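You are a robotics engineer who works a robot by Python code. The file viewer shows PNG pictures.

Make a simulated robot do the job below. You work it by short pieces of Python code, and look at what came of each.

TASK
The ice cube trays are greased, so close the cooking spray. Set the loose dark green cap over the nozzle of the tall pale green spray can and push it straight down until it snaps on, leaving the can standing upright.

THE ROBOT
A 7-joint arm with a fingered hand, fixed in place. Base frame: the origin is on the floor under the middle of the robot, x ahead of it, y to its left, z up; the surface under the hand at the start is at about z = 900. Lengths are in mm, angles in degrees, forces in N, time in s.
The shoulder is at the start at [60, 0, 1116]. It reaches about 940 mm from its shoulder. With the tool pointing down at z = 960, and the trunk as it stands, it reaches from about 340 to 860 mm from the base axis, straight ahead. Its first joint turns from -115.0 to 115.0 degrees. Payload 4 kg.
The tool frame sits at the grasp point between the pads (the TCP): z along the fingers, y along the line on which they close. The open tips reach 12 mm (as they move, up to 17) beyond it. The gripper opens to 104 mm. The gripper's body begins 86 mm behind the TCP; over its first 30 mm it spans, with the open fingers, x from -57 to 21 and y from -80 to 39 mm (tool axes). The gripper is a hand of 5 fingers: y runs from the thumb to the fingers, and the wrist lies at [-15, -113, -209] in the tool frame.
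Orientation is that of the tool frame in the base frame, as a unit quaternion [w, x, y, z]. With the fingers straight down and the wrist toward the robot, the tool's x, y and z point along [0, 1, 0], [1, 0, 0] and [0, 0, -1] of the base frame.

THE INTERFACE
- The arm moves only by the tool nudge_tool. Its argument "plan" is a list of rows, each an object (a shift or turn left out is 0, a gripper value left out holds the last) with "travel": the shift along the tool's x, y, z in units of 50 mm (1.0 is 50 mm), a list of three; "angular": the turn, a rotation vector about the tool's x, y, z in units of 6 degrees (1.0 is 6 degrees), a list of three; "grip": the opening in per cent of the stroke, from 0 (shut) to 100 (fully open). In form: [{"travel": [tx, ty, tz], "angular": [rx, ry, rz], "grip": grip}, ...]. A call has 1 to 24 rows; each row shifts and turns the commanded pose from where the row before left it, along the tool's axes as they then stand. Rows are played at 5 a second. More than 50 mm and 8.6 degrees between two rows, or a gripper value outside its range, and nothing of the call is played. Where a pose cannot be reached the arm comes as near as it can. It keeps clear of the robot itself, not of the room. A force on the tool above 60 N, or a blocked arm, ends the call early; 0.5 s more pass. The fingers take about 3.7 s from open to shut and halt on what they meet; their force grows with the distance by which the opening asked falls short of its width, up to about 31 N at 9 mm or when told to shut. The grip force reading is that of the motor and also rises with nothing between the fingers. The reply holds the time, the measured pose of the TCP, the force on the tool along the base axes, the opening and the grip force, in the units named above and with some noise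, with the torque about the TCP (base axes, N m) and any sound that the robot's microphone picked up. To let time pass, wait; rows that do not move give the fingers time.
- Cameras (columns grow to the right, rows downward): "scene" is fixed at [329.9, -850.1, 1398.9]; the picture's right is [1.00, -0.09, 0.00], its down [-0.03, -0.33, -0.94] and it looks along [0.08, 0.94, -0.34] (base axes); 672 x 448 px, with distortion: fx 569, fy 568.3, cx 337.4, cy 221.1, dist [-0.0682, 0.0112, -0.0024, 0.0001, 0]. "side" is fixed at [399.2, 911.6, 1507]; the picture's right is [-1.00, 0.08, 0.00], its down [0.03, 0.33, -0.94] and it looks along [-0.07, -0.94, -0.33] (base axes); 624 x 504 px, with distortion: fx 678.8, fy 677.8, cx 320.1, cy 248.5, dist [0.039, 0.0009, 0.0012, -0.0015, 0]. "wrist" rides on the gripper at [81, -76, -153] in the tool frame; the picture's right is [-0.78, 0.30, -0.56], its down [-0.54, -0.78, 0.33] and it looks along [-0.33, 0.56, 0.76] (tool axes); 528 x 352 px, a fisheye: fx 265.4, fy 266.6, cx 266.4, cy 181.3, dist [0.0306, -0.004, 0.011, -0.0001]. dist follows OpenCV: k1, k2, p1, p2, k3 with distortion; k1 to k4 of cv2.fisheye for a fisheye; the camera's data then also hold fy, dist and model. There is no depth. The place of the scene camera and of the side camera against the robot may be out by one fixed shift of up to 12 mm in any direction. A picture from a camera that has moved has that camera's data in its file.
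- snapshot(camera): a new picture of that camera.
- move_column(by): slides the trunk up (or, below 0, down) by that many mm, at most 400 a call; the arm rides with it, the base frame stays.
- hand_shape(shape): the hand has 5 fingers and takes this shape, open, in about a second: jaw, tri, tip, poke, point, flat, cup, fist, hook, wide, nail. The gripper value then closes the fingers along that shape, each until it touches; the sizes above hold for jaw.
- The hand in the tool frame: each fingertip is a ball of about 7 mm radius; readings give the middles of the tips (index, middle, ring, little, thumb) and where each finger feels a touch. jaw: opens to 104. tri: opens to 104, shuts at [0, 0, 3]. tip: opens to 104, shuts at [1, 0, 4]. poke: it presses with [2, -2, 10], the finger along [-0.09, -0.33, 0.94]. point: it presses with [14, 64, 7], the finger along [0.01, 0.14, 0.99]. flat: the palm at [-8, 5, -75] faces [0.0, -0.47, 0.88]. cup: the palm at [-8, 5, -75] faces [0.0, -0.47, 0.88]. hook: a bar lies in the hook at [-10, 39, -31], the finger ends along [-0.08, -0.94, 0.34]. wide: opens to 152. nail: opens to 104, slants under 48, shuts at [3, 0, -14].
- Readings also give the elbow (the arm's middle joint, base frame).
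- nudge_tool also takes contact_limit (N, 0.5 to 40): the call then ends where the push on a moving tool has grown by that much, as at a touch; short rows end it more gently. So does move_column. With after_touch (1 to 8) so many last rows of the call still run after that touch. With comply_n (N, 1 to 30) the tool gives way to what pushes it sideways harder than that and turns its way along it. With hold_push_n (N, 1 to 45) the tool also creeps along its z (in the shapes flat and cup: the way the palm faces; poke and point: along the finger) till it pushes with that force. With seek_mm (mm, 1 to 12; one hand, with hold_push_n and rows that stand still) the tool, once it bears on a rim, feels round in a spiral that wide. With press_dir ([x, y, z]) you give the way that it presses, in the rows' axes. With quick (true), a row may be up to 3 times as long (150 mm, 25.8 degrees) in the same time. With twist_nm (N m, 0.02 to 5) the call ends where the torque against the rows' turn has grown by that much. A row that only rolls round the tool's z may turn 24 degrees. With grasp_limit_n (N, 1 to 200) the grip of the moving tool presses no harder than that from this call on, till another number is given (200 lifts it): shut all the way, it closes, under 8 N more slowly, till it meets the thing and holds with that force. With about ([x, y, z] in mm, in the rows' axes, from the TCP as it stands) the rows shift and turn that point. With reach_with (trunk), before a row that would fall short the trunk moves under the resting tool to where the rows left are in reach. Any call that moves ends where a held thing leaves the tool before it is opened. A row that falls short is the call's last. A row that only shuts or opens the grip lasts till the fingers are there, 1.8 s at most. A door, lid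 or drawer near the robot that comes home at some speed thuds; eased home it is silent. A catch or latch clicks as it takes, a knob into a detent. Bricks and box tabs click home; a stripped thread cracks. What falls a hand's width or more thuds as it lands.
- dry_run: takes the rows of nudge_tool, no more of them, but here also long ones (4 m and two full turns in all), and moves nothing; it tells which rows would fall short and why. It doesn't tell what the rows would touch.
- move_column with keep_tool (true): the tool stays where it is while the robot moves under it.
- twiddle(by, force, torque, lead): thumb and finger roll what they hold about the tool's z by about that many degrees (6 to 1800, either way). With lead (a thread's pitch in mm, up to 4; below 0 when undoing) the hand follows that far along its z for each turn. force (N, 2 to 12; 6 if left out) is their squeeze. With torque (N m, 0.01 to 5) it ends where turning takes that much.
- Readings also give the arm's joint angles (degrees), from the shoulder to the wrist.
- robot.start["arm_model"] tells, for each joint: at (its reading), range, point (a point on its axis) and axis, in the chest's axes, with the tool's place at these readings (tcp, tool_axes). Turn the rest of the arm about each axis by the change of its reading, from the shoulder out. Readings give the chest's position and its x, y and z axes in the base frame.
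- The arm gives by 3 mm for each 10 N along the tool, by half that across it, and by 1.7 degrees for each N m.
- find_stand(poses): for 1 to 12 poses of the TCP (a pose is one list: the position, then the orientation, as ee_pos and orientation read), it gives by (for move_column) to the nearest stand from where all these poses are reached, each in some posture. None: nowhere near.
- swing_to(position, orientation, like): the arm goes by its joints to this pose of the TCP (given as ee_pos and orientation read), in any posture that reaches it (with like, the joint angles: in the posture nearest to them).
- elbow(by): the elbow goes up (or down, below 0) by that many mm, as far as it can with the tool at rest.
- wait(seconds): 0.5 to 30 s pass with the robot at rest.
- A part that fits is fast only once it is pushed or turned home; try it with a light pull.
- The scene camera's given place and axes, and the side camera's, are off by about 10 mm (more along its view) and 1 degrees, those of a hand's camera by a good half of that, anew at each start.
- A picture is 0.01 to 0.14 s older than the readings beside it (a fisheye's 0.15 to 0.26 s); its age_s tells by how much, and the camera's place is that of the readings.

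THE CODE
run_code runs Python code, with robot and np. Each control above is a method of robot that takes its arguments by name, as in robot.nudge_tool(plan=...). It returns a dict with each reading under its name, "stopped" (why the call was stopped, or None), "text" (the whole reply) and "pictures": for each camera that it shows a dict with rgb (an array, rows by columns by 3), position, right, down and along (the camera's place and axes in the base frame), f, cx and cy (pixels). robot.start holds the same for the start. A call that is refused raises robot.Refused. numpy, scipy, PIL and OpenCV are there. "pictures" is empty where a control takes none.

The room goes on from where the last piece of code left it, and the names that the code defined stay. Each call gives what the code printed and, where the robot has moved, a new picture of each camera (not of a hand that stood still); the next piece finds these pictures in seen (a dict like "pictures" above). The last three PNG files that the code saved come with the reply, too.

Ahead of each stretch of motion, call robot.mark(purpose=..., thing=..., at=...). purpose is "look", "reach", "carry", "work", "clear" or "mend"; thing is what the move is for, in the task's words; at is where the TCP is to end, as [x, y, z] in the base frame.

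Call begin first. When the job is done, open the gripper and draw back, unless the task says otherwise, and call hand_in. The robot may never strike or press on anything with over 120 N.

Request:
begin()

```text
The code runs in /workdir/runs/start0.
clock: 0.0
ee_pos: [444.1, -184.5, 1297.4]
orientation: [0.0, 0.708, 0.707, 0.0]
wrist_force: [0.6, -0.3, -0.4]
ft_torque: [0.0, -0.03, 0.01]
grip_width: 103.7
finger_force: 0.1
shape: jaw
fingertips: [[6.5, 58.0, 2.5], [-11.3, 59.0, 3.6], [-27.7, 58.5, -0.7], [-42.7, 57.1, -19.3], [-0.3, -59.0, 2.0]]
joint angles: [29.6, -2.1, -6.7, 85.1, 22.5, 67.3, -39.6]
elbow: [50.9, 7.1, 1461.3]
trunk travel left (down, up): [-696.0, 294.0]
chest position: [0.2, -0.1, 1115.2]
chest axes: [[1.0, 0.0004, -0.0006], [-0.0004, 1.0, -0.0002], [0.0006, 0.0002, 1.0]]
at 0 s; pictures: scene, wrist, side
```

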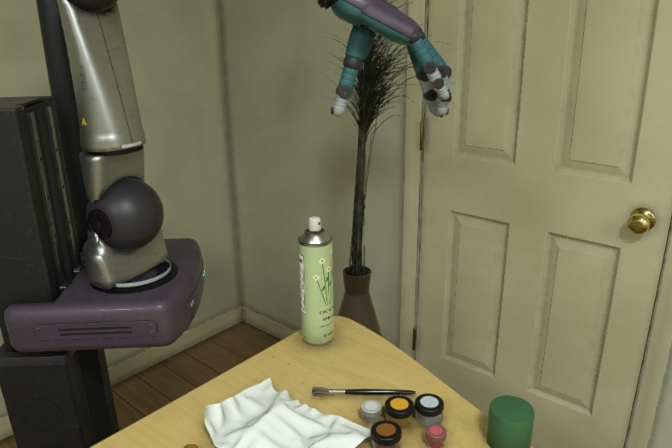

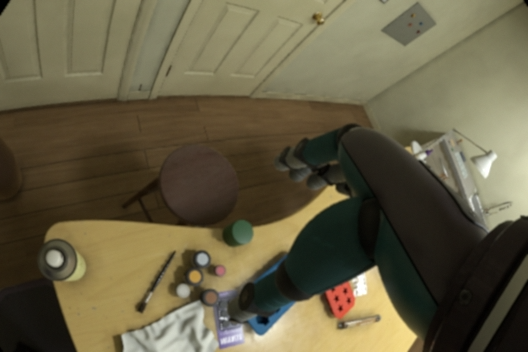

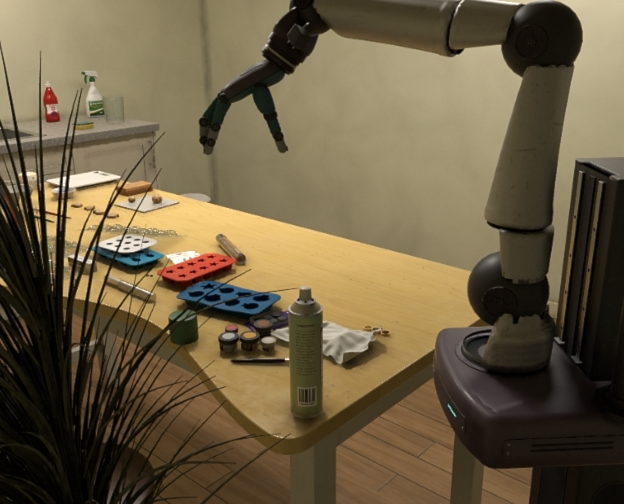

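```python
import cv2, json
from PIL import Image
st=robot.start
print({k:v for k,v in st.items() if k not in('pictures','text')})
P=st['pictures']
for k,p in P.items():
    print(k,{a:(b if a!='rgb' else b.shape) for a,b in p.items()})
def crop(p,x0,y0,x1,y1,s,name,grid=10):
    im=p['rgb'][y0:y1,x0:x1]
    im=cv2.resize(im,None,fx=s,fy=s,interpolation=cv2.INTER_CUBIC).copy()
    if grid:
        for x in range((x0//grid+1)*grid,x1,grid):
            X=int((x-x0+.5)*s); cv2.line(im,(X,0),(X,8),(255,0,0),1); cv2.putText(im,str(x),(X-12,20),0,.35,(255,0,0),1)
        for y in range((y0//grid+1)*grid,y1,grid):
            Y=int((y-y0+.5)*s); cv2.line(im,(0,Y),(8,Y),(255,0,0),1); cv2.putText(im,str(y),(10,Y+4),0,.35,(255,0,0),1)
    if name: Image.fromarray(im).save(name)
    return im
crop(P['scene'],270,205,360,355,6,'a.png');crop(P['scene'],470,380,560,448,10,'b.png');crop(P['side'],150,275,340,430,6,'c.png')
```

```text
{'stopped': None, 'clock': 0.0, 'ee_pos': [444.1, -184.5, 1297.4], 'orientation': [0.0, 0.708, 0.707, 0.0], 'wrist_force': [0.6, -0.3, -0.4], 'ft_torque': [0.0, -0.03, 0.01], 'grip_width': 103.7, 'finger_force': 0.1, 'shape': 'jaw', 'fingertips': [[6.5, 58.0, 2.5], [-11.3, 59.0, 3.6], [-27.7, 58.5, -0.7], [-42.7, 57.1, -19.3], [-0.3, -59.0, 2.0]], 'joint angles': [29.6, -2.1, -6.7, 85.1, 22.5, 67.3, -39.6], 'elbow': [50.9, 7.1, 1461.3], 'trunk travel left (down, up)': [-696.0, 294.0], 'chest position': [0.2, -0.1, 1115.2], 'chest axes': [[1.0, 0.0004, -0.0006], [-0.0004, 1.0, -0.0002], [0.0006, 0.0002, 1.0]], 'arm_model': {'at': [29.62, -2.06, -6.7, 85.15, 22.5, 67.35, -39.63], 'range': [[-112.0, 112.0], [-18.0, 155.0], [-147.0, 147.0], [2.0, 152.0], [-164.0, 164.0], [-115.0, 115.0], [-172.0, 172.0]], 'point': [[59.4, -0.2, -99.8], [59.3, -0.2, 0.2], [55.9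, 1.6, 105.1], [48.1, 5.9, 349.9], [137.7, -60.0, 363.4], [328.0, -200.0, 392.1], [370.1, -200.0, 336.2]], 'axis': [[0.0006, 0.0002, -1.0], [0.4943, 0.8693, 0.0005], [-0.0319, 0.0175, 0.9993], [0.5922, 0.8058, 0.0047], [0.7996, -0.5884, 0.1205], [0.5089, 0.7703, 0.3843], [0.6022, 0.0004, -0.7983]], 'slides': [False, False, False, False, False, False, False], 'tcp': [441.6, -184.9, 182.9], 'tool_axes': [[-0.0003, 1.0, 0.0002], [1.0, 0.0003, 0.0005], [0.0005, 0.0002, -1.0]]}}
scene {'position': array([ 329.9, -850.1, 1398.9]), 'right': array([ 0.9961, -0.0887,  0.    ]), 'down': array([-0.0298, -0.3342, -0.942 ]), 'along': array([ 0.0836,  0.9383, -0.3355]), 'f': 569.0, 'cx': 337.4, 'cy': 221.1, 'fy': 568.3, 'dist': array([-0.0682,  0.0112, -0.0024,  0.0001,  0.    ]), 'model': 'radial', 'age_s': 0.096, 'rgb': (448, 672, 3)}
wrist {'position': array([ 365.1, -103.4, 1449.2]), 'right': array([ 0.2969, -0.7757,  0.5568]), 'down': array([-0.7755, -0.5361, -0.3332]), 'along': array([ 0.557 , -0.3329, -0.7608]), 'f': 265.4, 'cx': 266.4, 'cy': 181.3, 'fy': 266.6, 'dist': array([ 0.0306, -0.004 ,  0.011 , -0.0001]), 'model': 'fisheye', 'age_s': 0.237, 'rgb': (352, 528, 3)}
side {'position': array([ 399.2,  911.6, 1507. ]), 'right': array([-0.9969,  0.0793,  0.    ]), 'down': array([ 0.026 ,  0.3273, -0.9446]), 'along': array([-0.0749, -0.9416, -0.3284]), 'f': 678.8, 'cx': 320.1, 'cy': 248.5, 'fy': 677.8, 'dist': array([ 0.039 ,  0.0009,  0.0012, -0.0015,  0.    ]), 'model': 'radial', 'age_s': 0.113, 'rgb': (504, 624, 3)}
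at 0 s; pictures: a.png, b.png, c.png
```

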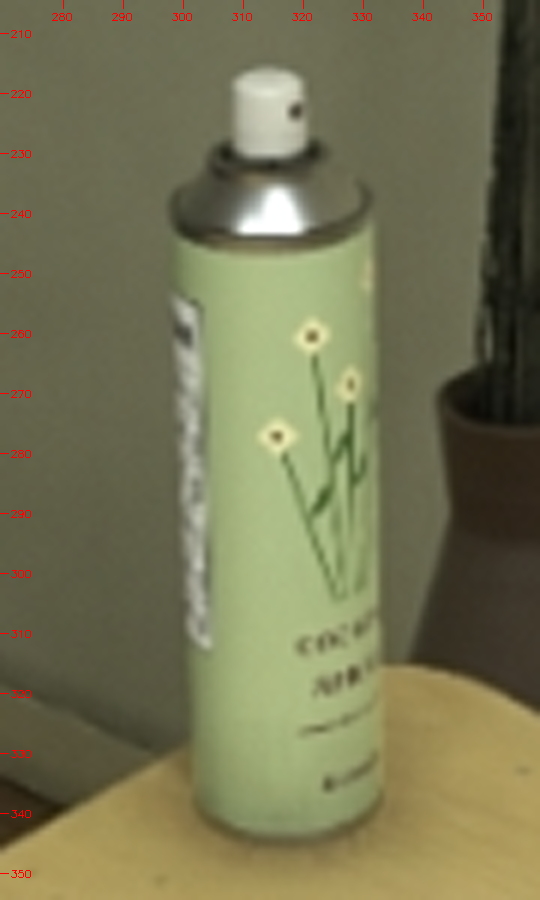

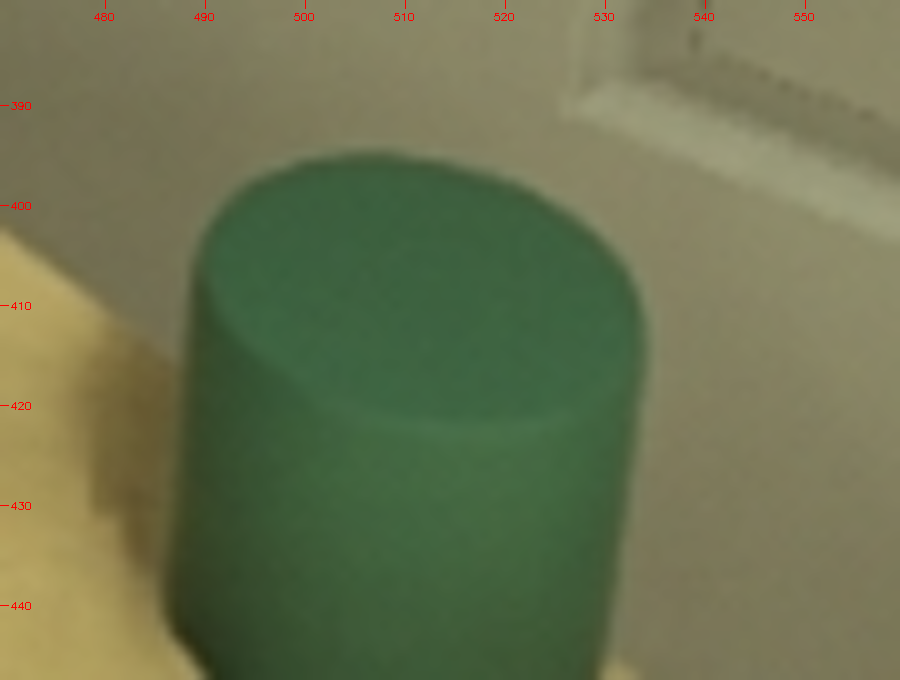

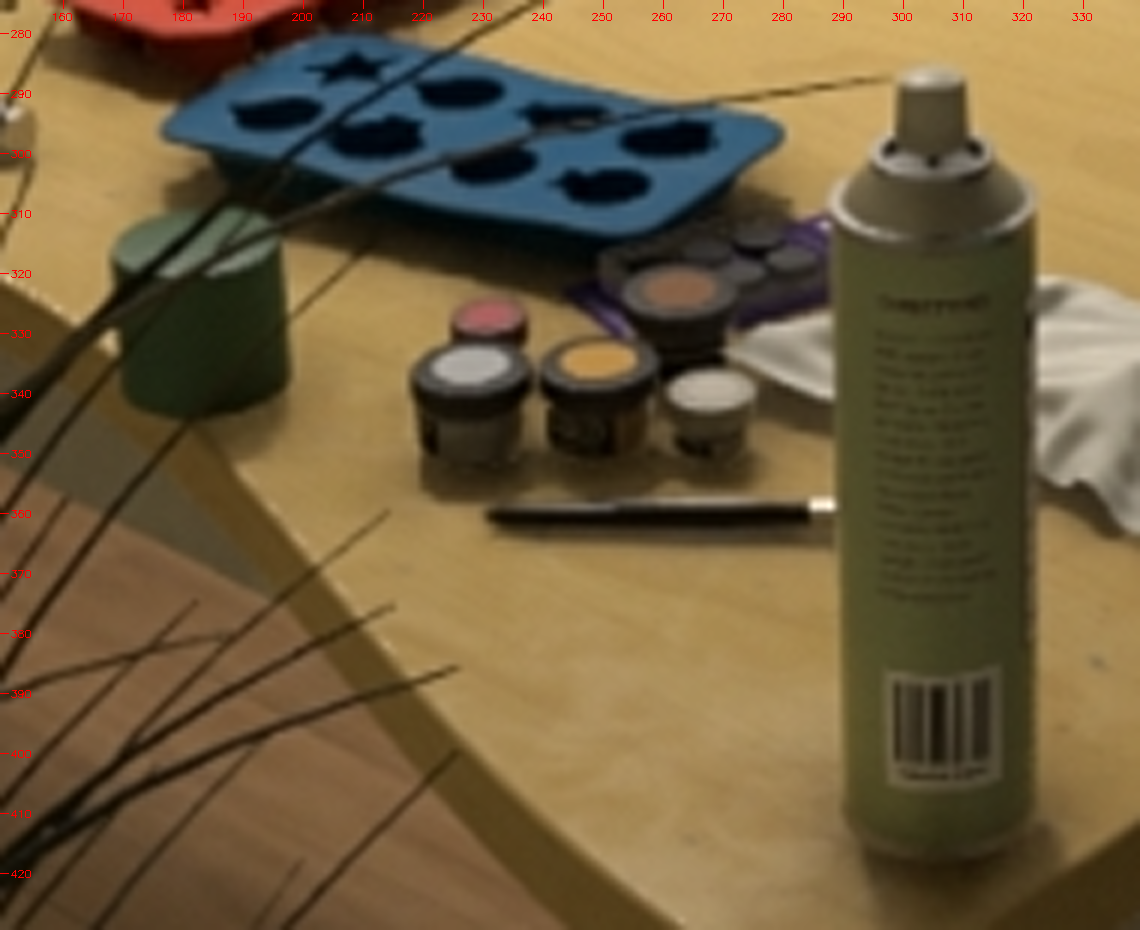

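```python
from scipy.spatial.transform import Rotation as Rot
from scipy.optimize import least_squares
def Rcam(p):
    M=np.array([p['right'],p['down'],p['along']]).T
    U,_,V=np.linalg.svd(M); return U@V
def K(p): return np.array([[p['f'],0,p['cx']],[0,p['fy'],p['cy']],[0,0,1.]])
def ray(p,uv):
    a=np.array(uv,float).reshape(1,1,2)
    if p['model']=='fisheye': n=cv2.fisheye.undistortPoints(a,K(p),np.array(p['dist']))[0,0]
    else: n=cv2.undistortPoints(a,K(p),np.array(p['dist']))[0,0]
    d=Rcam(p)@np.array([n[0],n[1],1]); return d/np.linalg.norm(d)
def proj(p,X):
    X=np.atleast_2d(np.array(X,float)); c=(X-p['position'])@Rcam(p)
    if p['model']=='fisheye':
        r=np.hypot(c[:,0],c[:,1]); th=np.arctan2(r,c[:,2]); k=p['dist']
        td=th*(1+k[0]*th**2+k[1]*th**4+k[2]*th**6+k[3]*th**8)
        return np.c_[p['f']*td*c[:,0]/r+p['cx'],p['fy']*td*c[:,1]/r+p['cy']]
    return cv2.projectPoints(c,np.zeros(3),np.zeros(3),K(p),np.array(p['dist']))[0][:,0]
def tri(obs):
    A=np.zeros((3,3));b=np.zeros(3)
    for p,uv in obs:
        d=ray(p,uv);M=np.eye(3)-np.outer(d,d);A+=M;b+=M@p['position']
    X=np.linalg.solve(A,b)
    return X,[np.round(proj(p,X)[0]-uv,1) for p,uv in obs]
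def onz(p,uv,z):
    d=ray(p,uv);return p['position']+d*(z-p['position'][2])/d[2]
def Rq(q): return Rot.from_quat([q[1],q[2],q[3],q[0]]).as_matrix()
def qR(R):
    q=Rot.from_matrix(R).as_quat(); return [q[3],q[0],q[1],q[2]]
np.set_printoptions(precision=2,suppress=True)
S,D,W=P['scene'],P['side'],P['wrist']
print('nozzle',tri([(S,(314.3,218)),(D,(304.8,287.5)),(W,(54,259))]))
print('nozzle',tri([(S,(314.3,218)),(D,(304.8,287.5))]))
print('cap',tri([(S,(511.7,408.3)),(D,(182.3,314.8)),(W,(241,231))]))
print('cap',tri([(S,(511.7,408.3)),(D,(182.3,314.8))]))
print('canbase',tri([(S,(317.5,336.5)),(D,(306,409.5))]))
R0=Rq(st['orientation']);tips=np.array(st['fingertips'])@R0.T+st['ee_pos']
for p in (S,D,W): print(proj(p,tips))
crop(W,20,200,280,340,5,'a.png');crop(S,310,30,470,130,7,'b.png');crop(D,180,70,310,170,8,'c.png')
```

```text
nozzle (array([ 356.46,  -41.2 , 1114.3 ]), [array([-7. ,  1.1]), array([-6.4, -0.8]), array([-0.4, -1.2])])
nozzle (array([ 357.07,  -36.87, 1114.5 ]), [array([-6.7,  0. ]), array([-6.7,  0.2])])
cap (array([ 579.67, -307.94,  955.41]), [array([-8.5,  1.6]), array([-5.4, -0.9]), array([1. , 0.6])])
cap (array([ 579.03, -311.65,  956.16]), [array([-7.8,  3.1]), array([-4.8, -2.1])])
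canbase (array([358.19, -32.5 , 905.31]), [array([-7. ,  0.1]), array([-7.2,  0.2])])
[[430.74 111.26]
 [435.2  114.51]
 [438.56 113.02]
 [441.7   98.29]
 [333.93 112.89]]
[[201.88 152.61]
 [202.24 151.16]
 [203.24 146.65]
 [204.19 133.8 ]
 [275.18 150.5 ]]
[[281.78 163.29]
 [297.03 174.66]
 [313.87 183.75]
 [340.96 187.34]
 [240.02 307.75]]
at 0 s; pictures: a.png, b.png, c.png
```

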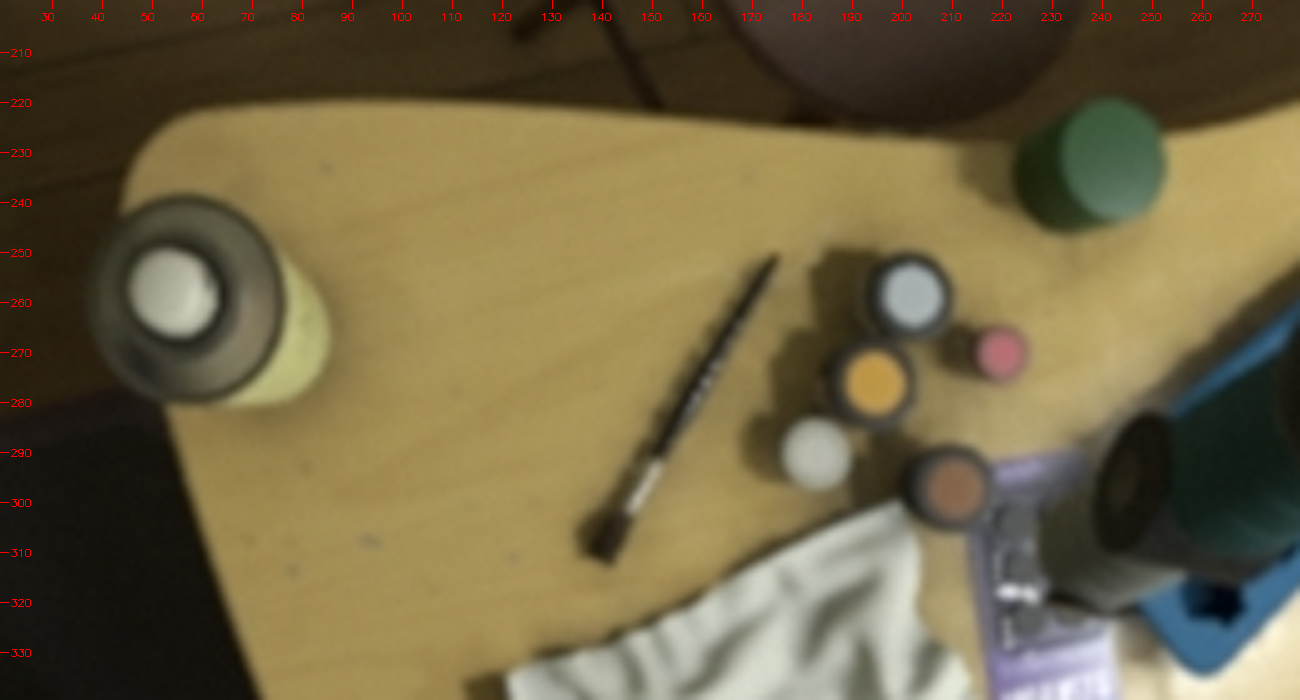

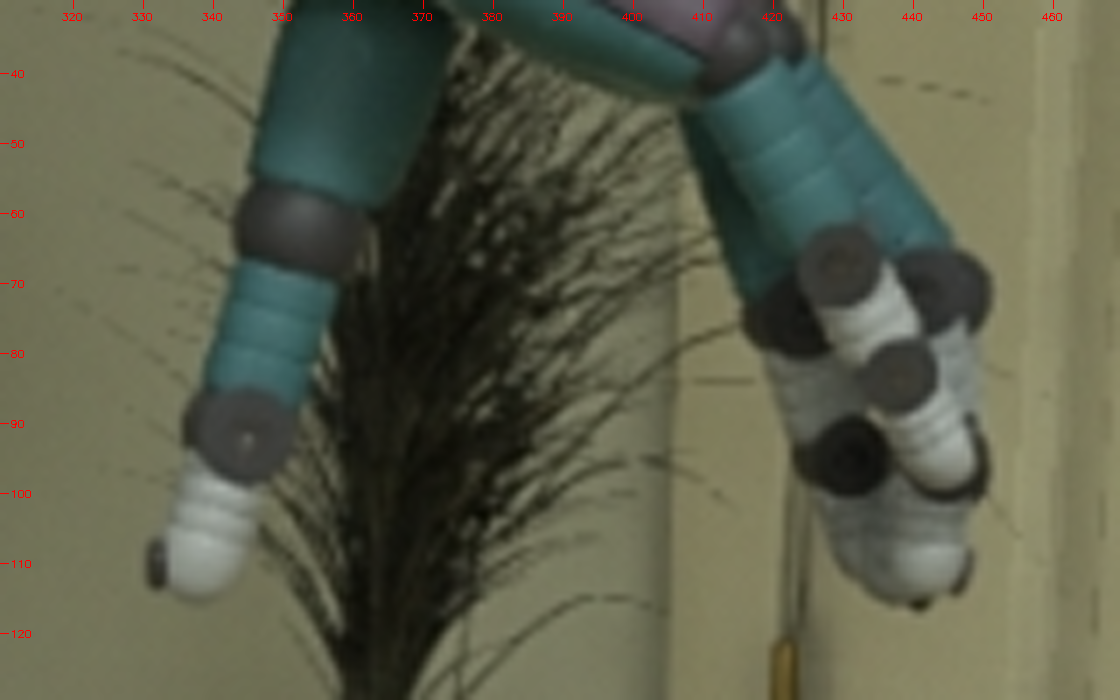

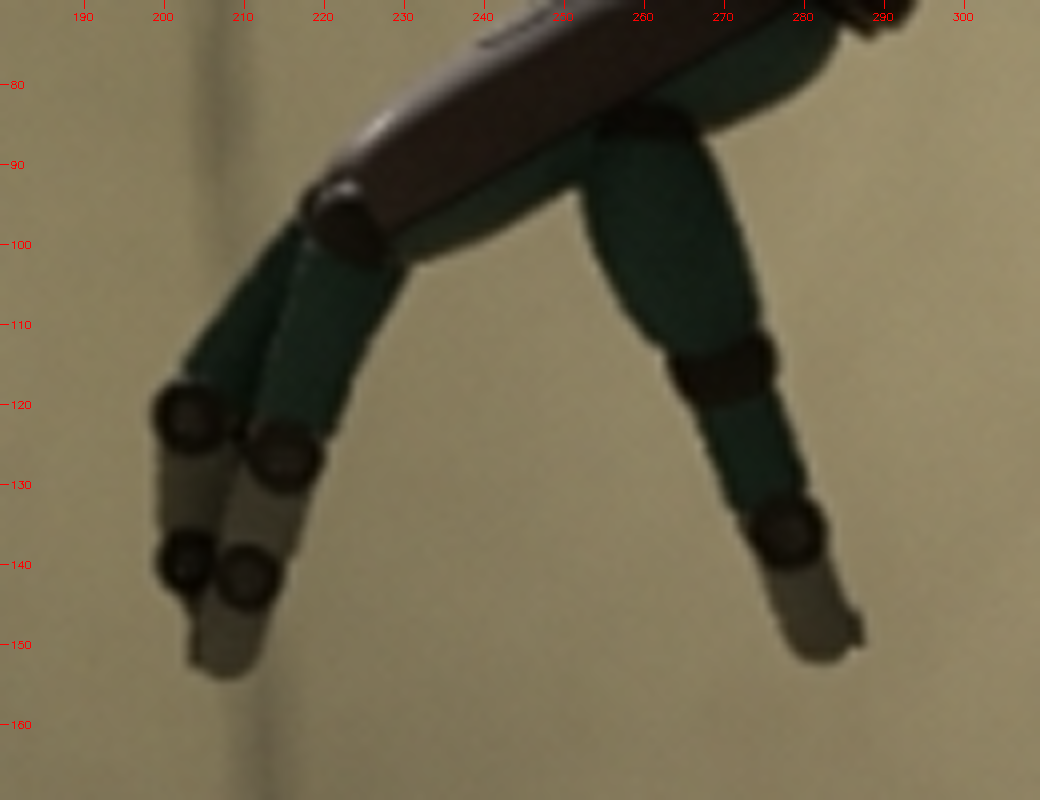

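```python
crop(S,300,375,460,448,8,'a.png');crop(W,225,120,385,340,5,'b.png');crop(D,210,310,300,375,12,'c.png')
```

```text
at 0 s; pictures: a.png, b.png, c.png
```

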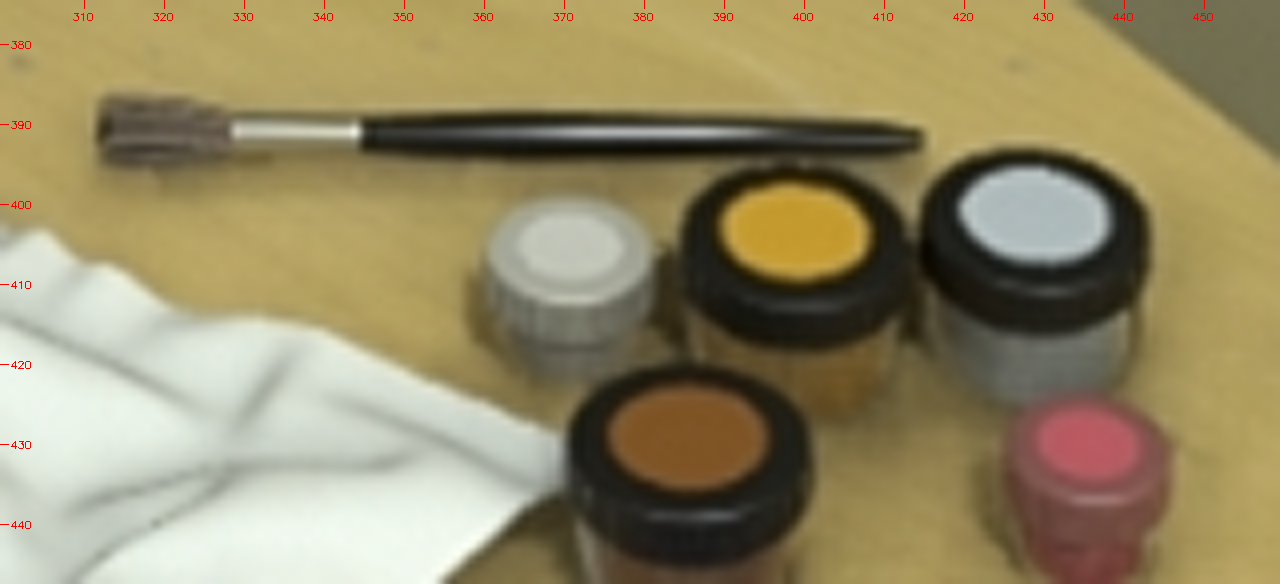

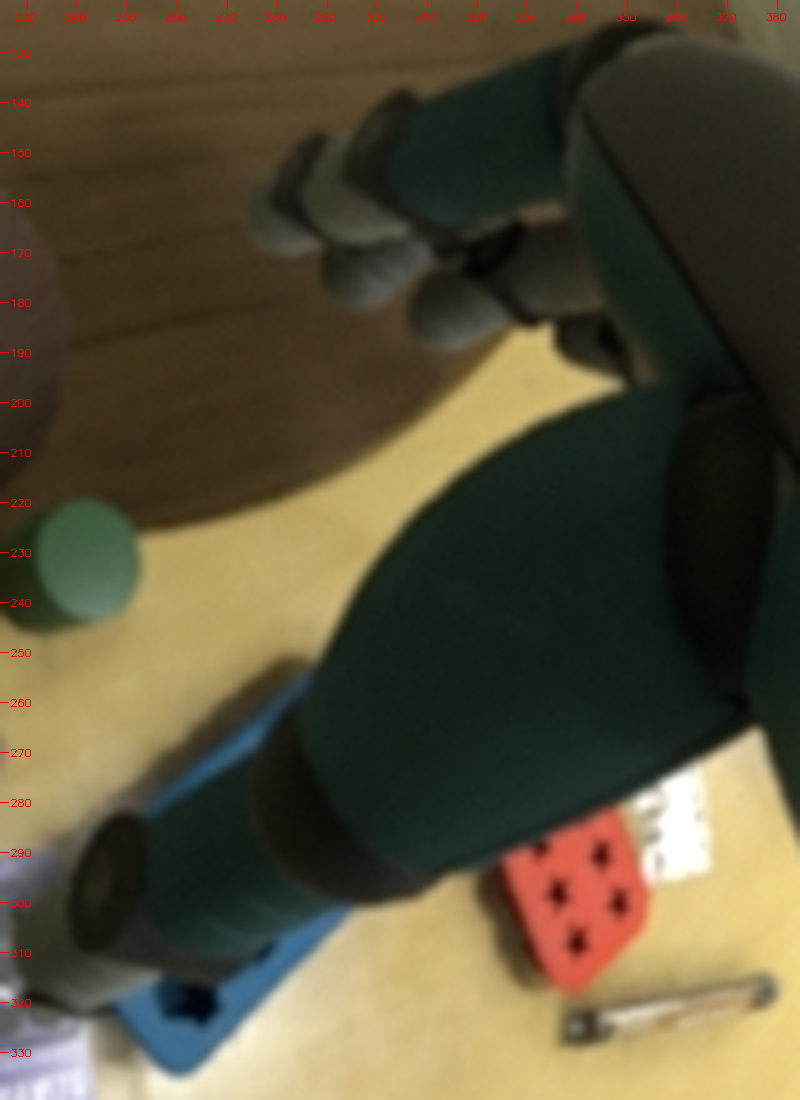

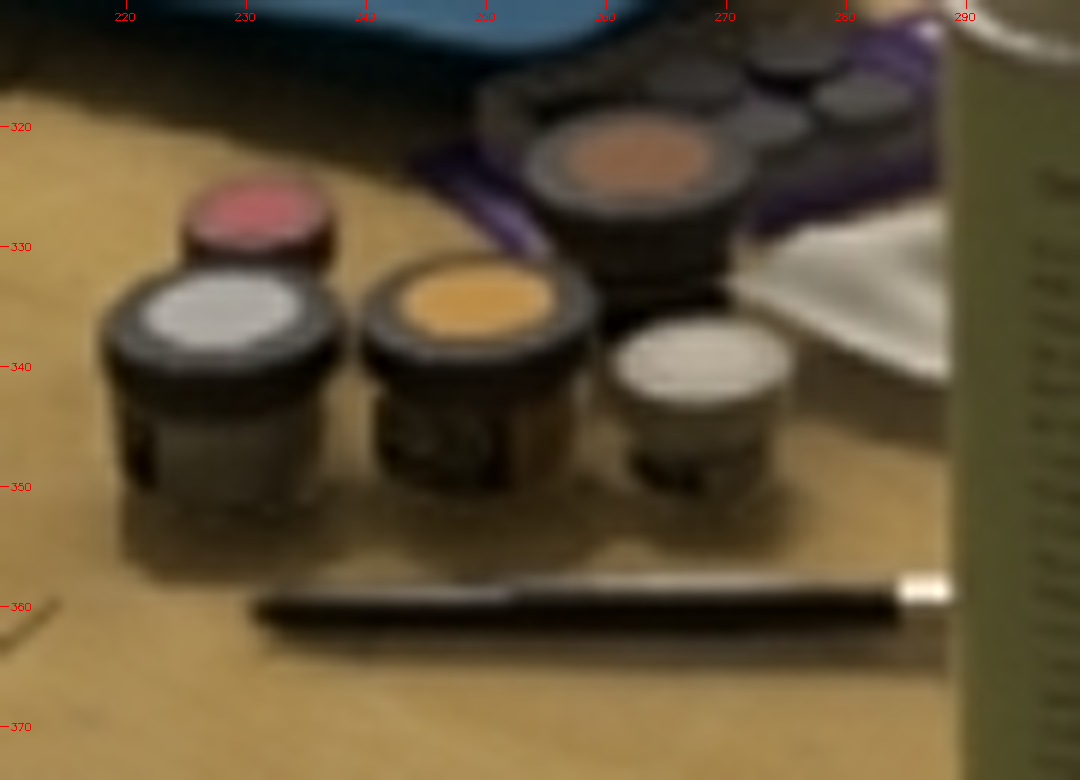

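```python
views={'S':('S',S),'D':('D',D),'W0':('W',W)}
obs={
'noz':{'S':(314.3,218.2),'D':(304.8,287.6),'W0':(53.3,257.7)},
'cap':{'S':(511.7,408.4),'D':(182.3,314.8),'W0':(242.4,231.4)},
'blue':{'S':(428.9,401.2),'D':(228.0,335.4),'W0':(202.0,258.7)},
'yel':{'S':(399.0,403.4),'D':(249.3,334.5),'W0':(194.6,276.1)},
'grey':{'S':(370.9,405.4),'D':(268.0,339.2),'W0':(183.1,290.2)},
'brown':{'S':(385.4,429.1),'D':(262.7,322.6),'W0':(210.6,297.2)},
'pink':{'S':(435.6,429.8),'D':(231.0,327.0),'W0':(220.0,270.2)},
'btip':{'S':(415,391.9),'D':(230.4,360.2),'W0':(174.8,250.6)},
'bfer':{'S':(344.6,391.0),'D':(284.3,359.5),'W0':(151.2,291.6)},
}
known=[('S',tips[4],(338.6,110.0),.7),('S',tips[3],(444.8,95.3),1),('S',tips[2],(442.3,109.8),1.2),
('D',tips[4],(282.0,148.0),.7),('D',tips[0],(208.0,150.2),.7),
('W0',tips[0],(281.5,162.5),1),('W0',tips[1],(297,173.5),1),('W0',tips[2],(314.3,181.8),1)]
def corr(p,c):
    R=Rcam(p); R2=R@Rot.from_rotvec(np.radians(c[3:6])).as_matrix()
    q=dict(p);q['position']=p['position']+R@c[:3];q['right'],q['down'],q['along']=R2.T;return q
def BA():
    names=list(obs)
    X0=[tri([(views[v][1],uv) for v,uv in obs[n].items()])[0] for n in names]
    wv=[v for v in views if views[v][0]=='W']
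    def unpack(x):
        C={'S':x[0:6],'D':x[6:12],'W':x[12:18]}
        V={}
        for v,(k,p) in views.items():
            c=C[k]
            if k=='W': i=wv.index(v); c=c+x[18+6*i:24+6*i]
            V[v]=corr(p,c)
        return C,V,x[18+6*len(wv):].reshape(-1,3)
    def f(x):
        C,V,X=unpack(x);r=[]
        for k in 'SD': r+=list(C[k]/np.array([9,9,12,.7,.7,.7]))
        r+=list(C['W']/np.array([3.5,3.5,5,.45,.45,.45]))
        r+=list(x[18:18+6*len(wv)]/np.tile([.4,.4,.4,.08,.08,.08],len(wv)))
        for n,Xn in zip(names,X):
            for v,uv in obs[n].items(): r+=list((proj(V[v],Xn)[0]-uv)/.4)
        for v,Xn,uv,s in known: r+=list((proj(V[v],Xn)[0]-uv)/s)
        return np.array(r)
    s=least_squares(f,np.r_[np.zeros(18+6*len(wv)),np.ravel(X0)])
    C,V,X=unpack(s.x);sd=np.sqrt(np.diag(np.linalg.inv(s.jac.T@s.jac)))[18+6*len(wv):].reshape(-1,3)
    print('cost',s.cost,len(s.fun)-len(s.x),C)
    for n,Xn,e in zip(names,X,sd): print(n,Xn,e,{v:np.round(proj(V[v],Xn)[0]-uv,1).tolist() for v,uv in obs[n].items()})
    print([(v,np.round(proj(V[v],Xn)[0]-uv,1).tolist()) for v,Xn,uv,_ in known])
    return C,V,dict(zip(names,X))
C,V,X=BA()
print('canbase',tri([(V['S'],(317.5,336.5)),(V['D'],(306,409.5))]))
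print('capbase',tri([(V['D'],(183.8,337.6)),(V['W0'],(232.5,234.8))]))
def circ(c,r,n=90):
    t=np.linspace(0,2*np.pi,n);return np.c_[c[0]+r*np.cos(t),c[1]+r*np.sin(t),np.full(n,c[2])]
def over(p,box,s,curves,name=None):
    im=crop(p,*box,s,None)
    for c in curves:
        for u in proj(p,c): cv2.circle(im,(int((u[0]-box[0]+.5)*s),int((u[1]-box[1]+.5)*s)),1,(255,0,255),-1)
    if name: Image.fromarray(im).save(name)
    return im
def hcat(ims,name):
    h=max(i.shape[0] for i in ims)
    Image.fromarray(np.hstack([np.pad(i,((0,h-i.shape[0]),(0,4),(0,0))) for i in ims])).save(name)
c=X['cap'];cc=[circ(c,26),circ(c-[0,0,50],26)]
hcat([over(V['S'],(475,385,545,448),8,cc),over(V['D'],(160,300,205,350),10,cc),over(V['W0'],(215,210,260,255),10,cc)],'a.png')
n=X['noz'];nc=[circ(n,9),circ(n-[0,0,34],26),circ([n[0],n[1],c[2]-50],26)]
hcat([over(V['S'],(285,205,345,355),6,nc),over(V['D'],(275,275,335,425),6,nc),over(V['W0'],(30,230,95,290),8,nc)],'b.png')
```

```text
cost 3.9405732492123513 43 {'S': array([ 0.05,  3.2 , -8.03, -0.13, -0.56,  0.37]), 'D': array([-2.56,  2.65,  7.34, -0.03, -0.48,  0.16]), 'W': array([-0.29,  0.7 ,  1.64, -0.02,  0.11,  0.31])}
noz [ 357.98  -40.57 1110.26] [1.37 1.99 1.65] {'S': [-0.2, 0.0], 'D': [-0.1, -0.0], 'W0': [0.0, -0.1]}
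cap [ 583.15 -311.47  949.94] [1.94 2.4  2.47] {'S': [-0.1, 0.1], 'D': [-0.1, -0.1], 'W0': [0.0, -0.1]}
blue [ 493.58 -258.62  928.12] [1.82 2.35 2.49] {'S': [-0.0, 0.0], 'D': [-0.0, -0.1], 'W0': [-0.0, -0.1]}
yel [ 454.02 -258.82  928.02] [1.79 2.36 2.48] {'S': [-0.1, -0.0], 'D': [-0.2, 0.0], 'W0': [-0.0, 0.1]}
grey [ 418.77 -250.26  920.98] [1.83 2.4  2.52] {'S': [0.1, -0.0], 'D': [0.0, -0.0], 'W0': [-0.1, 0.1]}
brown [ 428.68 -306.89  928.71] [1.82 2.46 2.49] {'S': [0.1, -0.0], 'D': [0.1, 0.1], 'W0': [0.1, 0.1]}
pink [ 490.91 -306.94  922.12] [1.87 2.45 2.56] {'S': [-0.2, 0.1], 'D': [-0.1, -0.1], 'W0': [0.1, -0.1]}
btip [ 487.32 -205.35  904.1 ] [1.91 2.41 2.66] {'S': [-0.1, -0.0], 'D': [0.0, 0.1], 'W0': [0.1, -0.1]}
bfer [ 389.39 -196.19  906.08] [1.92 2.46 2.64] {'S': [0.3, 0.0], 'D': [0.2, -0.0], 'W0': [-0.1, 0.1]}
[('S', [0.1, 0.1]), ('S', [0.4, -0.5]), ('S', [-0.0, -0.4]), ('D', [-0.1, 0.0]), ('D', [0.3, 0.2]), ('W0', [0.1, -0.4]), ('W0', [0.0, 0.0]), ('W0', [-0.3, 0.8])]
canbase (array([358.68, -37.66, 900.67]), [array([-0.,  0.]), array([-0.,  0.])])
capbase (array([ 583.83, -311.58,  901.03]), [array([-0.2, -0.1]), array([-0.1,  0.1])])
at 0 s; pictures: a.png, b.png
```

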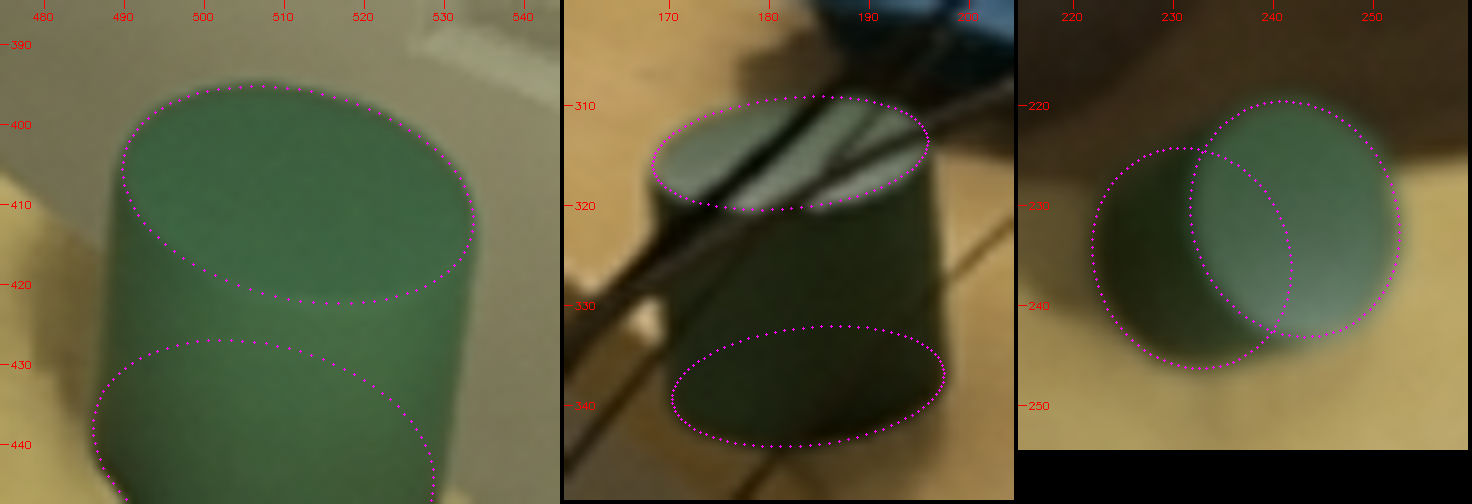

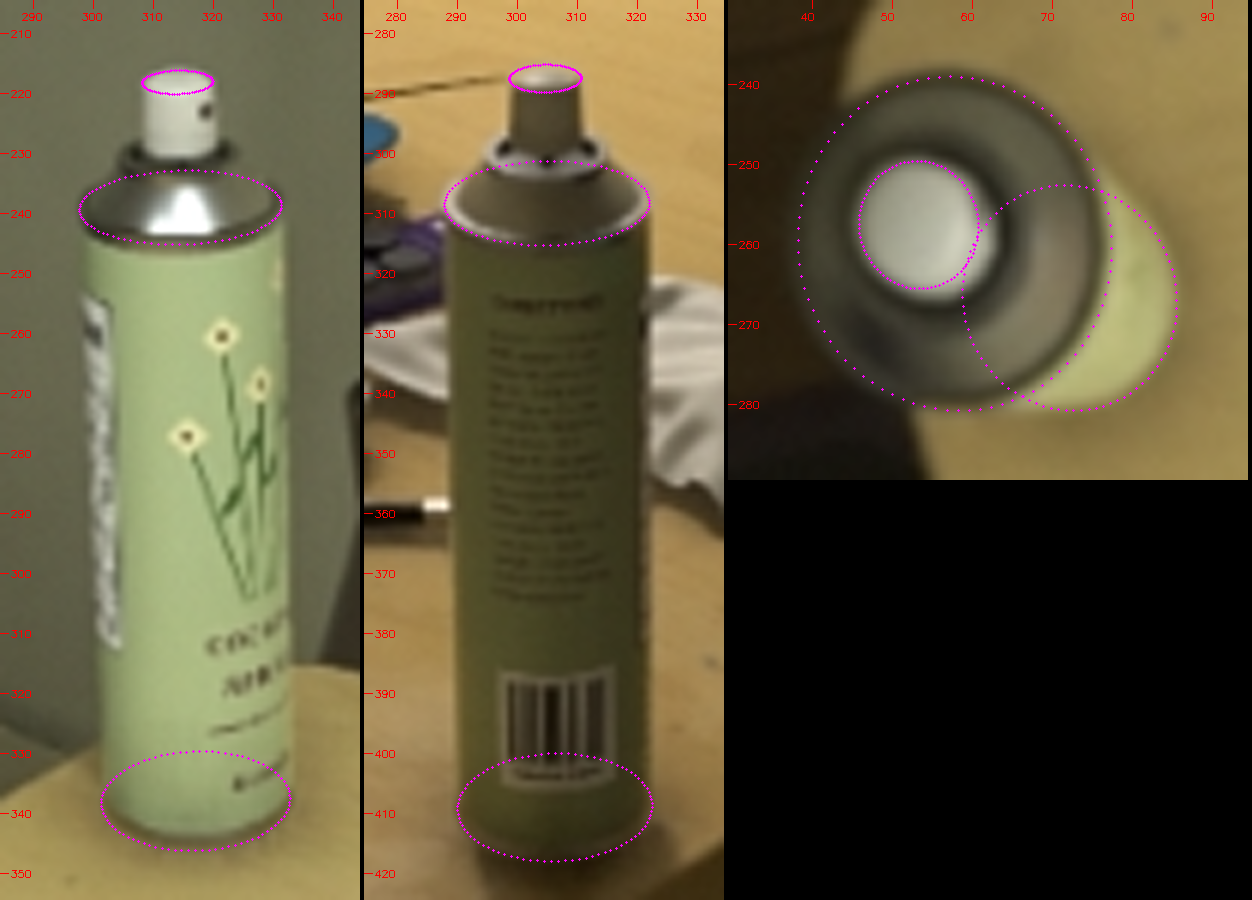

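```python
Rdown=np.array([[0,1,0],[1,0,0],[0,0,-1.]]).T
def rows_from(p0,R0,poses,grips=None):
    rows=[];p=np.array(p0,float);R=R0
    for i,(q,Rn) in enumerate(poses):
        r={'travel':(R.T@(np.array(q)-p)/50).tolist(),'angular':(np.degrees(Rot.from_matrix(R.T@Rn).as_rotvec())/6).tolist()}
        if grips is not None and grips[i] is not None: r['grip']=float(grips[i])
        rows.append(r);p=np.array(q,float);R=Rn
    return rows
def show(r):
    print(r['text'])
rows=rows_from(st['ee_pos'],R0,[([583,-309,1000],Rdown),([583,-309,934],Rdown),([583,-309,1050],Rdown),([450,-150,1180],Rdown),([358,-38,1180],Rdown),([358,-38,1100],Rdown)])
print(robot.dry_run(plan=rows)['text'])
print(robot.find_stand(poses=[[583,-309,934]+qR(Rdown),[358,-38,1180]+qR(Rdown),[358,-38,1095]+qR(Rdown)])['text'])
```

```text
would fall short: row 5, 6 (row 5: joint 2 at its end (1 is at the shoulder); short by 55.0 mm and 0.0 degrees; another posture of the arm reaches the last pose; with reach_with the robot looks for a place from which the rows are in reach)
fingertips at the last pose, as now bent (base frame): [[414.0, -32.0, 1098.0], [415.0, -49.0, 1097.0], [415.0, -66.0, 1101.0], [413.0, -81.0, 1120.0], [297.0, -38.0, 1099.0]]
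by: 0.0
at 0 s; pictures: scene, wrist, side
```

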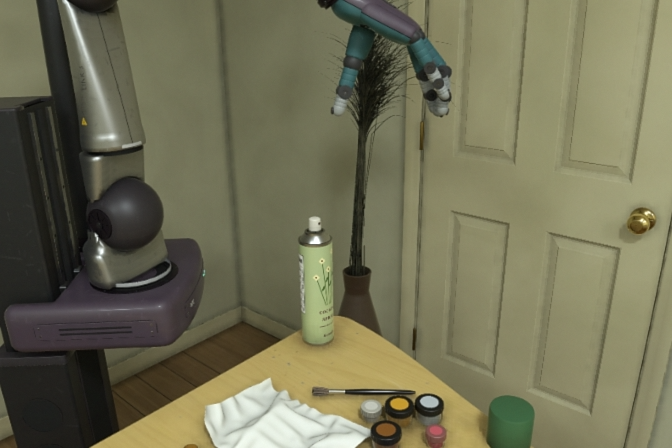

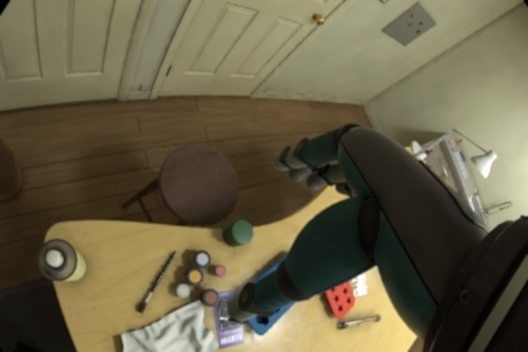

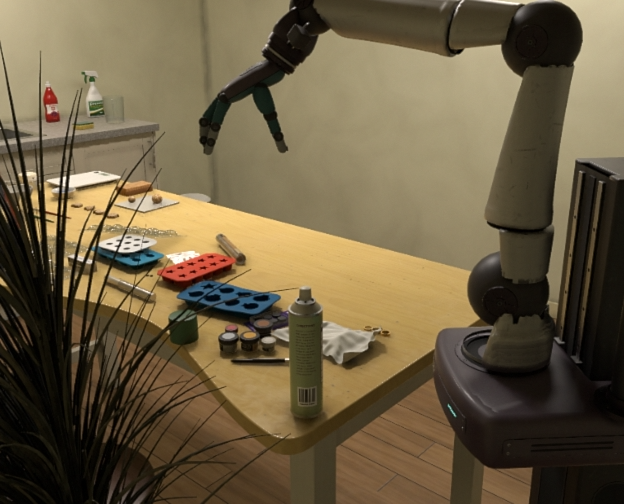

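```python
def Ry(a): return Rot.from_euler('z',a,degrees=True).as_matrix()@Rdown
for a0,a in ((0,30),(0,45),(0,60),(0,75),(0,90),(0,-60),(0,-90)):
    rows=rows_from(st['ee_pos'],R0,[([583,-309,1000],Ry(a0)),([583,-309,934],Ry(a0)),([583,-309,1030],Ry(a0)),([460,-160,1170],Ry((a0+a)/2)),([358,-38,1170],Ry(a)),([358,-38,1090],Ry(a)),([358,-38,1220],Ry(a))])
    print(a,robot.dry_run(plan=rows)['text'].split('\n')[0])
```

```text
30 would fall short: row 5, 7 (row 5: joint 2 at its end (1 is at the shoulder); short by 5.0 mm and 0.0 degrees; another posture of the arm reaches the last pose; with reach_with the robot looks for a place from which the rows are in reach)
45 every row is in reach
60 every row is in reach
75 every row is in reach
90 every row is in reach
-60 every row is in reach
-90 every row is in reach
at 0 s; pictures: scene, wrist, side
```

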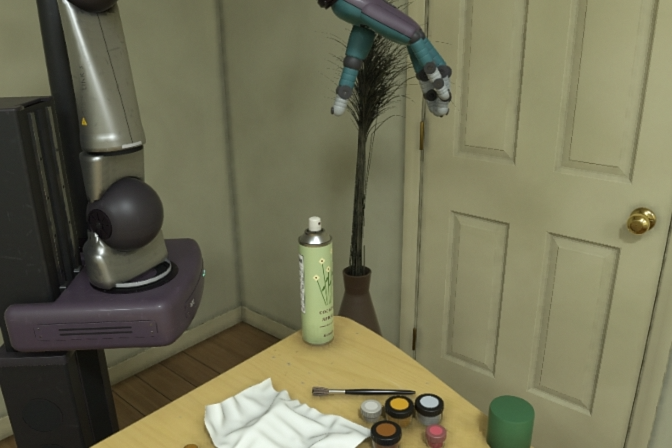

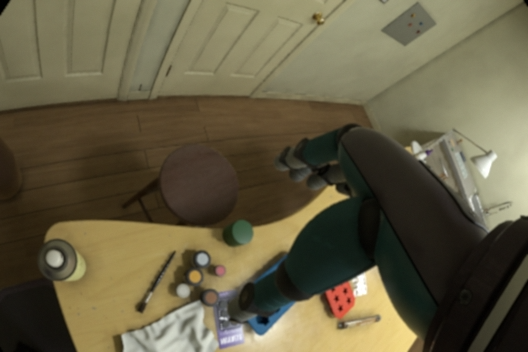

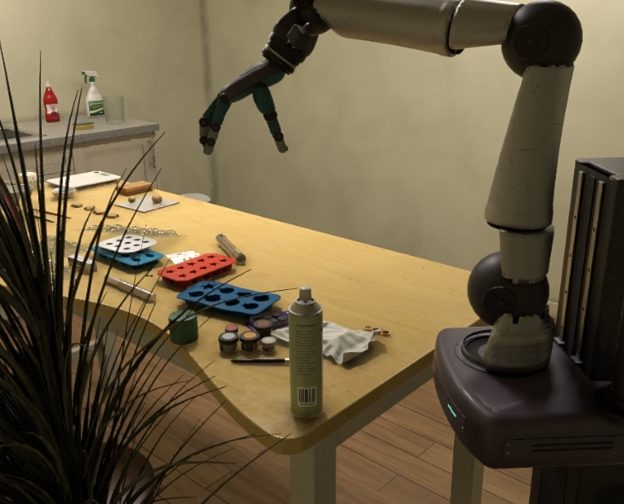

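```python
from scipy.spatial.transform import Slerp
from math import comb
def bez(pts,t):
    pts=np.array(pts,float);n=len(pts)-1
    return sum(comb(n,i)*t**i*(1-t)**(n-i)*pts[i] for i in range(n+1))
def path(p0,R0,ctrl,R1,n,g0=None,g1=None,ease=True):
    pts=[p0]+list(ctrl);T=np.linspace(0,1,400);Q=np.array([bez(pts,t) for t in T])
    L=np.r_[0,np.cumsum(np.linalg.norm(np.diff(Q,axis=0),axis=1))];L=L/max(L[-1],1e-9)
    sl=Slerp([0,1],Rot.from_matrix([R0,R1]));poses=[];gr=[]
    for i in range(1,n+1):
        u=i/n;s=(1-np.cos(np.pi*u))/2 if ease else u
        poses.append((bez(pts,np.interp(s,L,T)),sl(min(s,1)).as_matrix()));gr.append(None if g1 is None else (g1 if g0 is None else g0+(g1-g0)*s))
    return rows_from(p0,R0,poses,gr),poses
robot.mark(purpose='reach',thing='dark green cap',at=[583.3,-309,985])
r=robot.hand_shape(shape='tri');show(r)
rows,_=path(r['ee_pos'],Rq(r['orientation']),[[583.3,-309,1130],[583.3,-309,985]],Rdown,14,None,80)
r=robot.nudge_tool(plan=rows);show(r)
```

```text
clock: 0.9
ee_pos: [443.8, -184.3, 1297.0]
orientation: [0.0, 0.708, 0.707, 0.0]
wrist_force: [-0.7, 0.1, 0.2]
ft_torque: [-0.01, 0.01, -0.01]
grip_width: 102.0
finger_force: 0.1
shape: tri
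fingertips: [[9.0, 57.1, 3.7], [-8.6, 58.6, 3.6], [-24.6, -7.6, -49.8], [-37.1, -8.5, -56.5], [-0.3, -59.0, 2.0]]
joint angles: [29.6, -2.1, -6.7, 85.3, 22.4, 67.3, -39.6]
elbow: [50.9, 7.1, 1461.3]
trunk travel left (down, up): [-696.0, 294.0]
chest position: [0.2, -0.1, 1115.2]
chest axes: [[1.0, -0.0001, -0.0006], [0.0001, 1.0, -0.0002], [0.0006, 0.0002, 1.0]]
clock: 5.0
ee_pos: [581.4, -309.3, 986.4]
orientation: [0.0, 0.708, 0.707, 0.0]
wrist_force: [0.5, -0.4, 0.2]
ft_torque: [-0.01, -0.01, 0.0]
grip_width: 84.9
finger_force: 0.0
shape: tri
fingertips: [[8.5, 48.9, 4.3], [-8.9, 49.9, 4.0], [-25.1, -7.1, -54.2], [-36.3, -9.6, -61.8], [0.2, -50.3, 3.2]]
joint angles: [38.8, 40.0, 0.6, 82.4, 41.0, 34.2, -68.3]
elbow: [234.9, -140.9, 1384.8]
joints allow a turn about the tool's z of: [160.0, -90.0]
trunk travel left (down, up): [-696.0, 294.0]
chest position: [1.7, 0.4, 1115.6]
chest axes: [[1.0, 0.0, -0.0014], [0.0, 1.0, 0.0005], [0.0014, -0.0005, 1.0]]
at 5 s; pictures: scene, wrist, side
```

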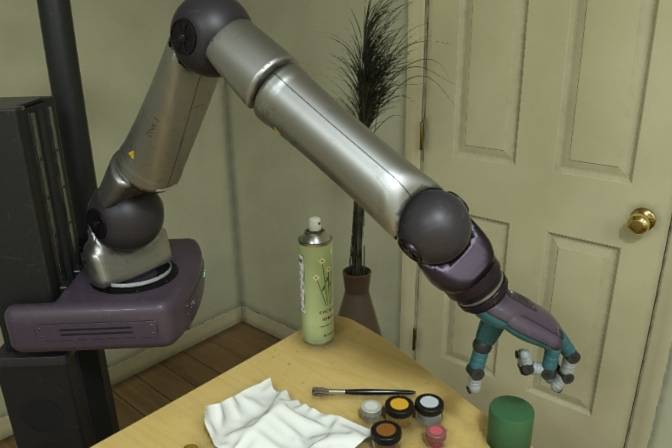

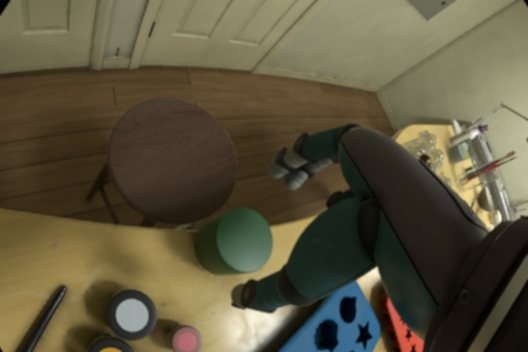

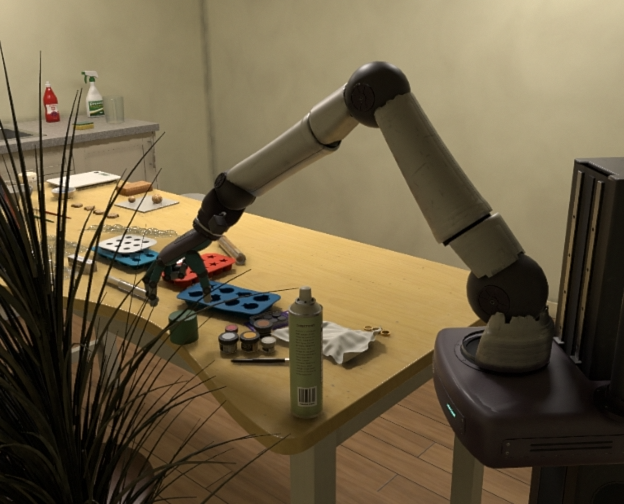

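```python
r1=robot.snapshot(camera='wrist');print(r1['text'])
W1=r1['pictures']['wrist'];S1=seen['scene'];D1=seen['side']
print(W1['position'],seen['wrist']['position'])
t1=np.array(r['fingertips'])@Rq(r['orientation']).T+r['ee_pos']
ex=[np.array([X[k]]) for k in X]+[t1]
over(corr(W1,C['W']),(40,140,320,352),5,cc+ex,'a.png')
hcat([over(corr(S1,C['S']),(455,340,590,448),6,cc+ex),over(corr(D1,C['D']),(135,260,225,350),7,cc+ex)],'b.png')
```

```text
taken
[ 503.9 -230.1 1137. ] [ 503.9 -230.1 1137. ]
at 5 s; pictures: a.png, b.png
```

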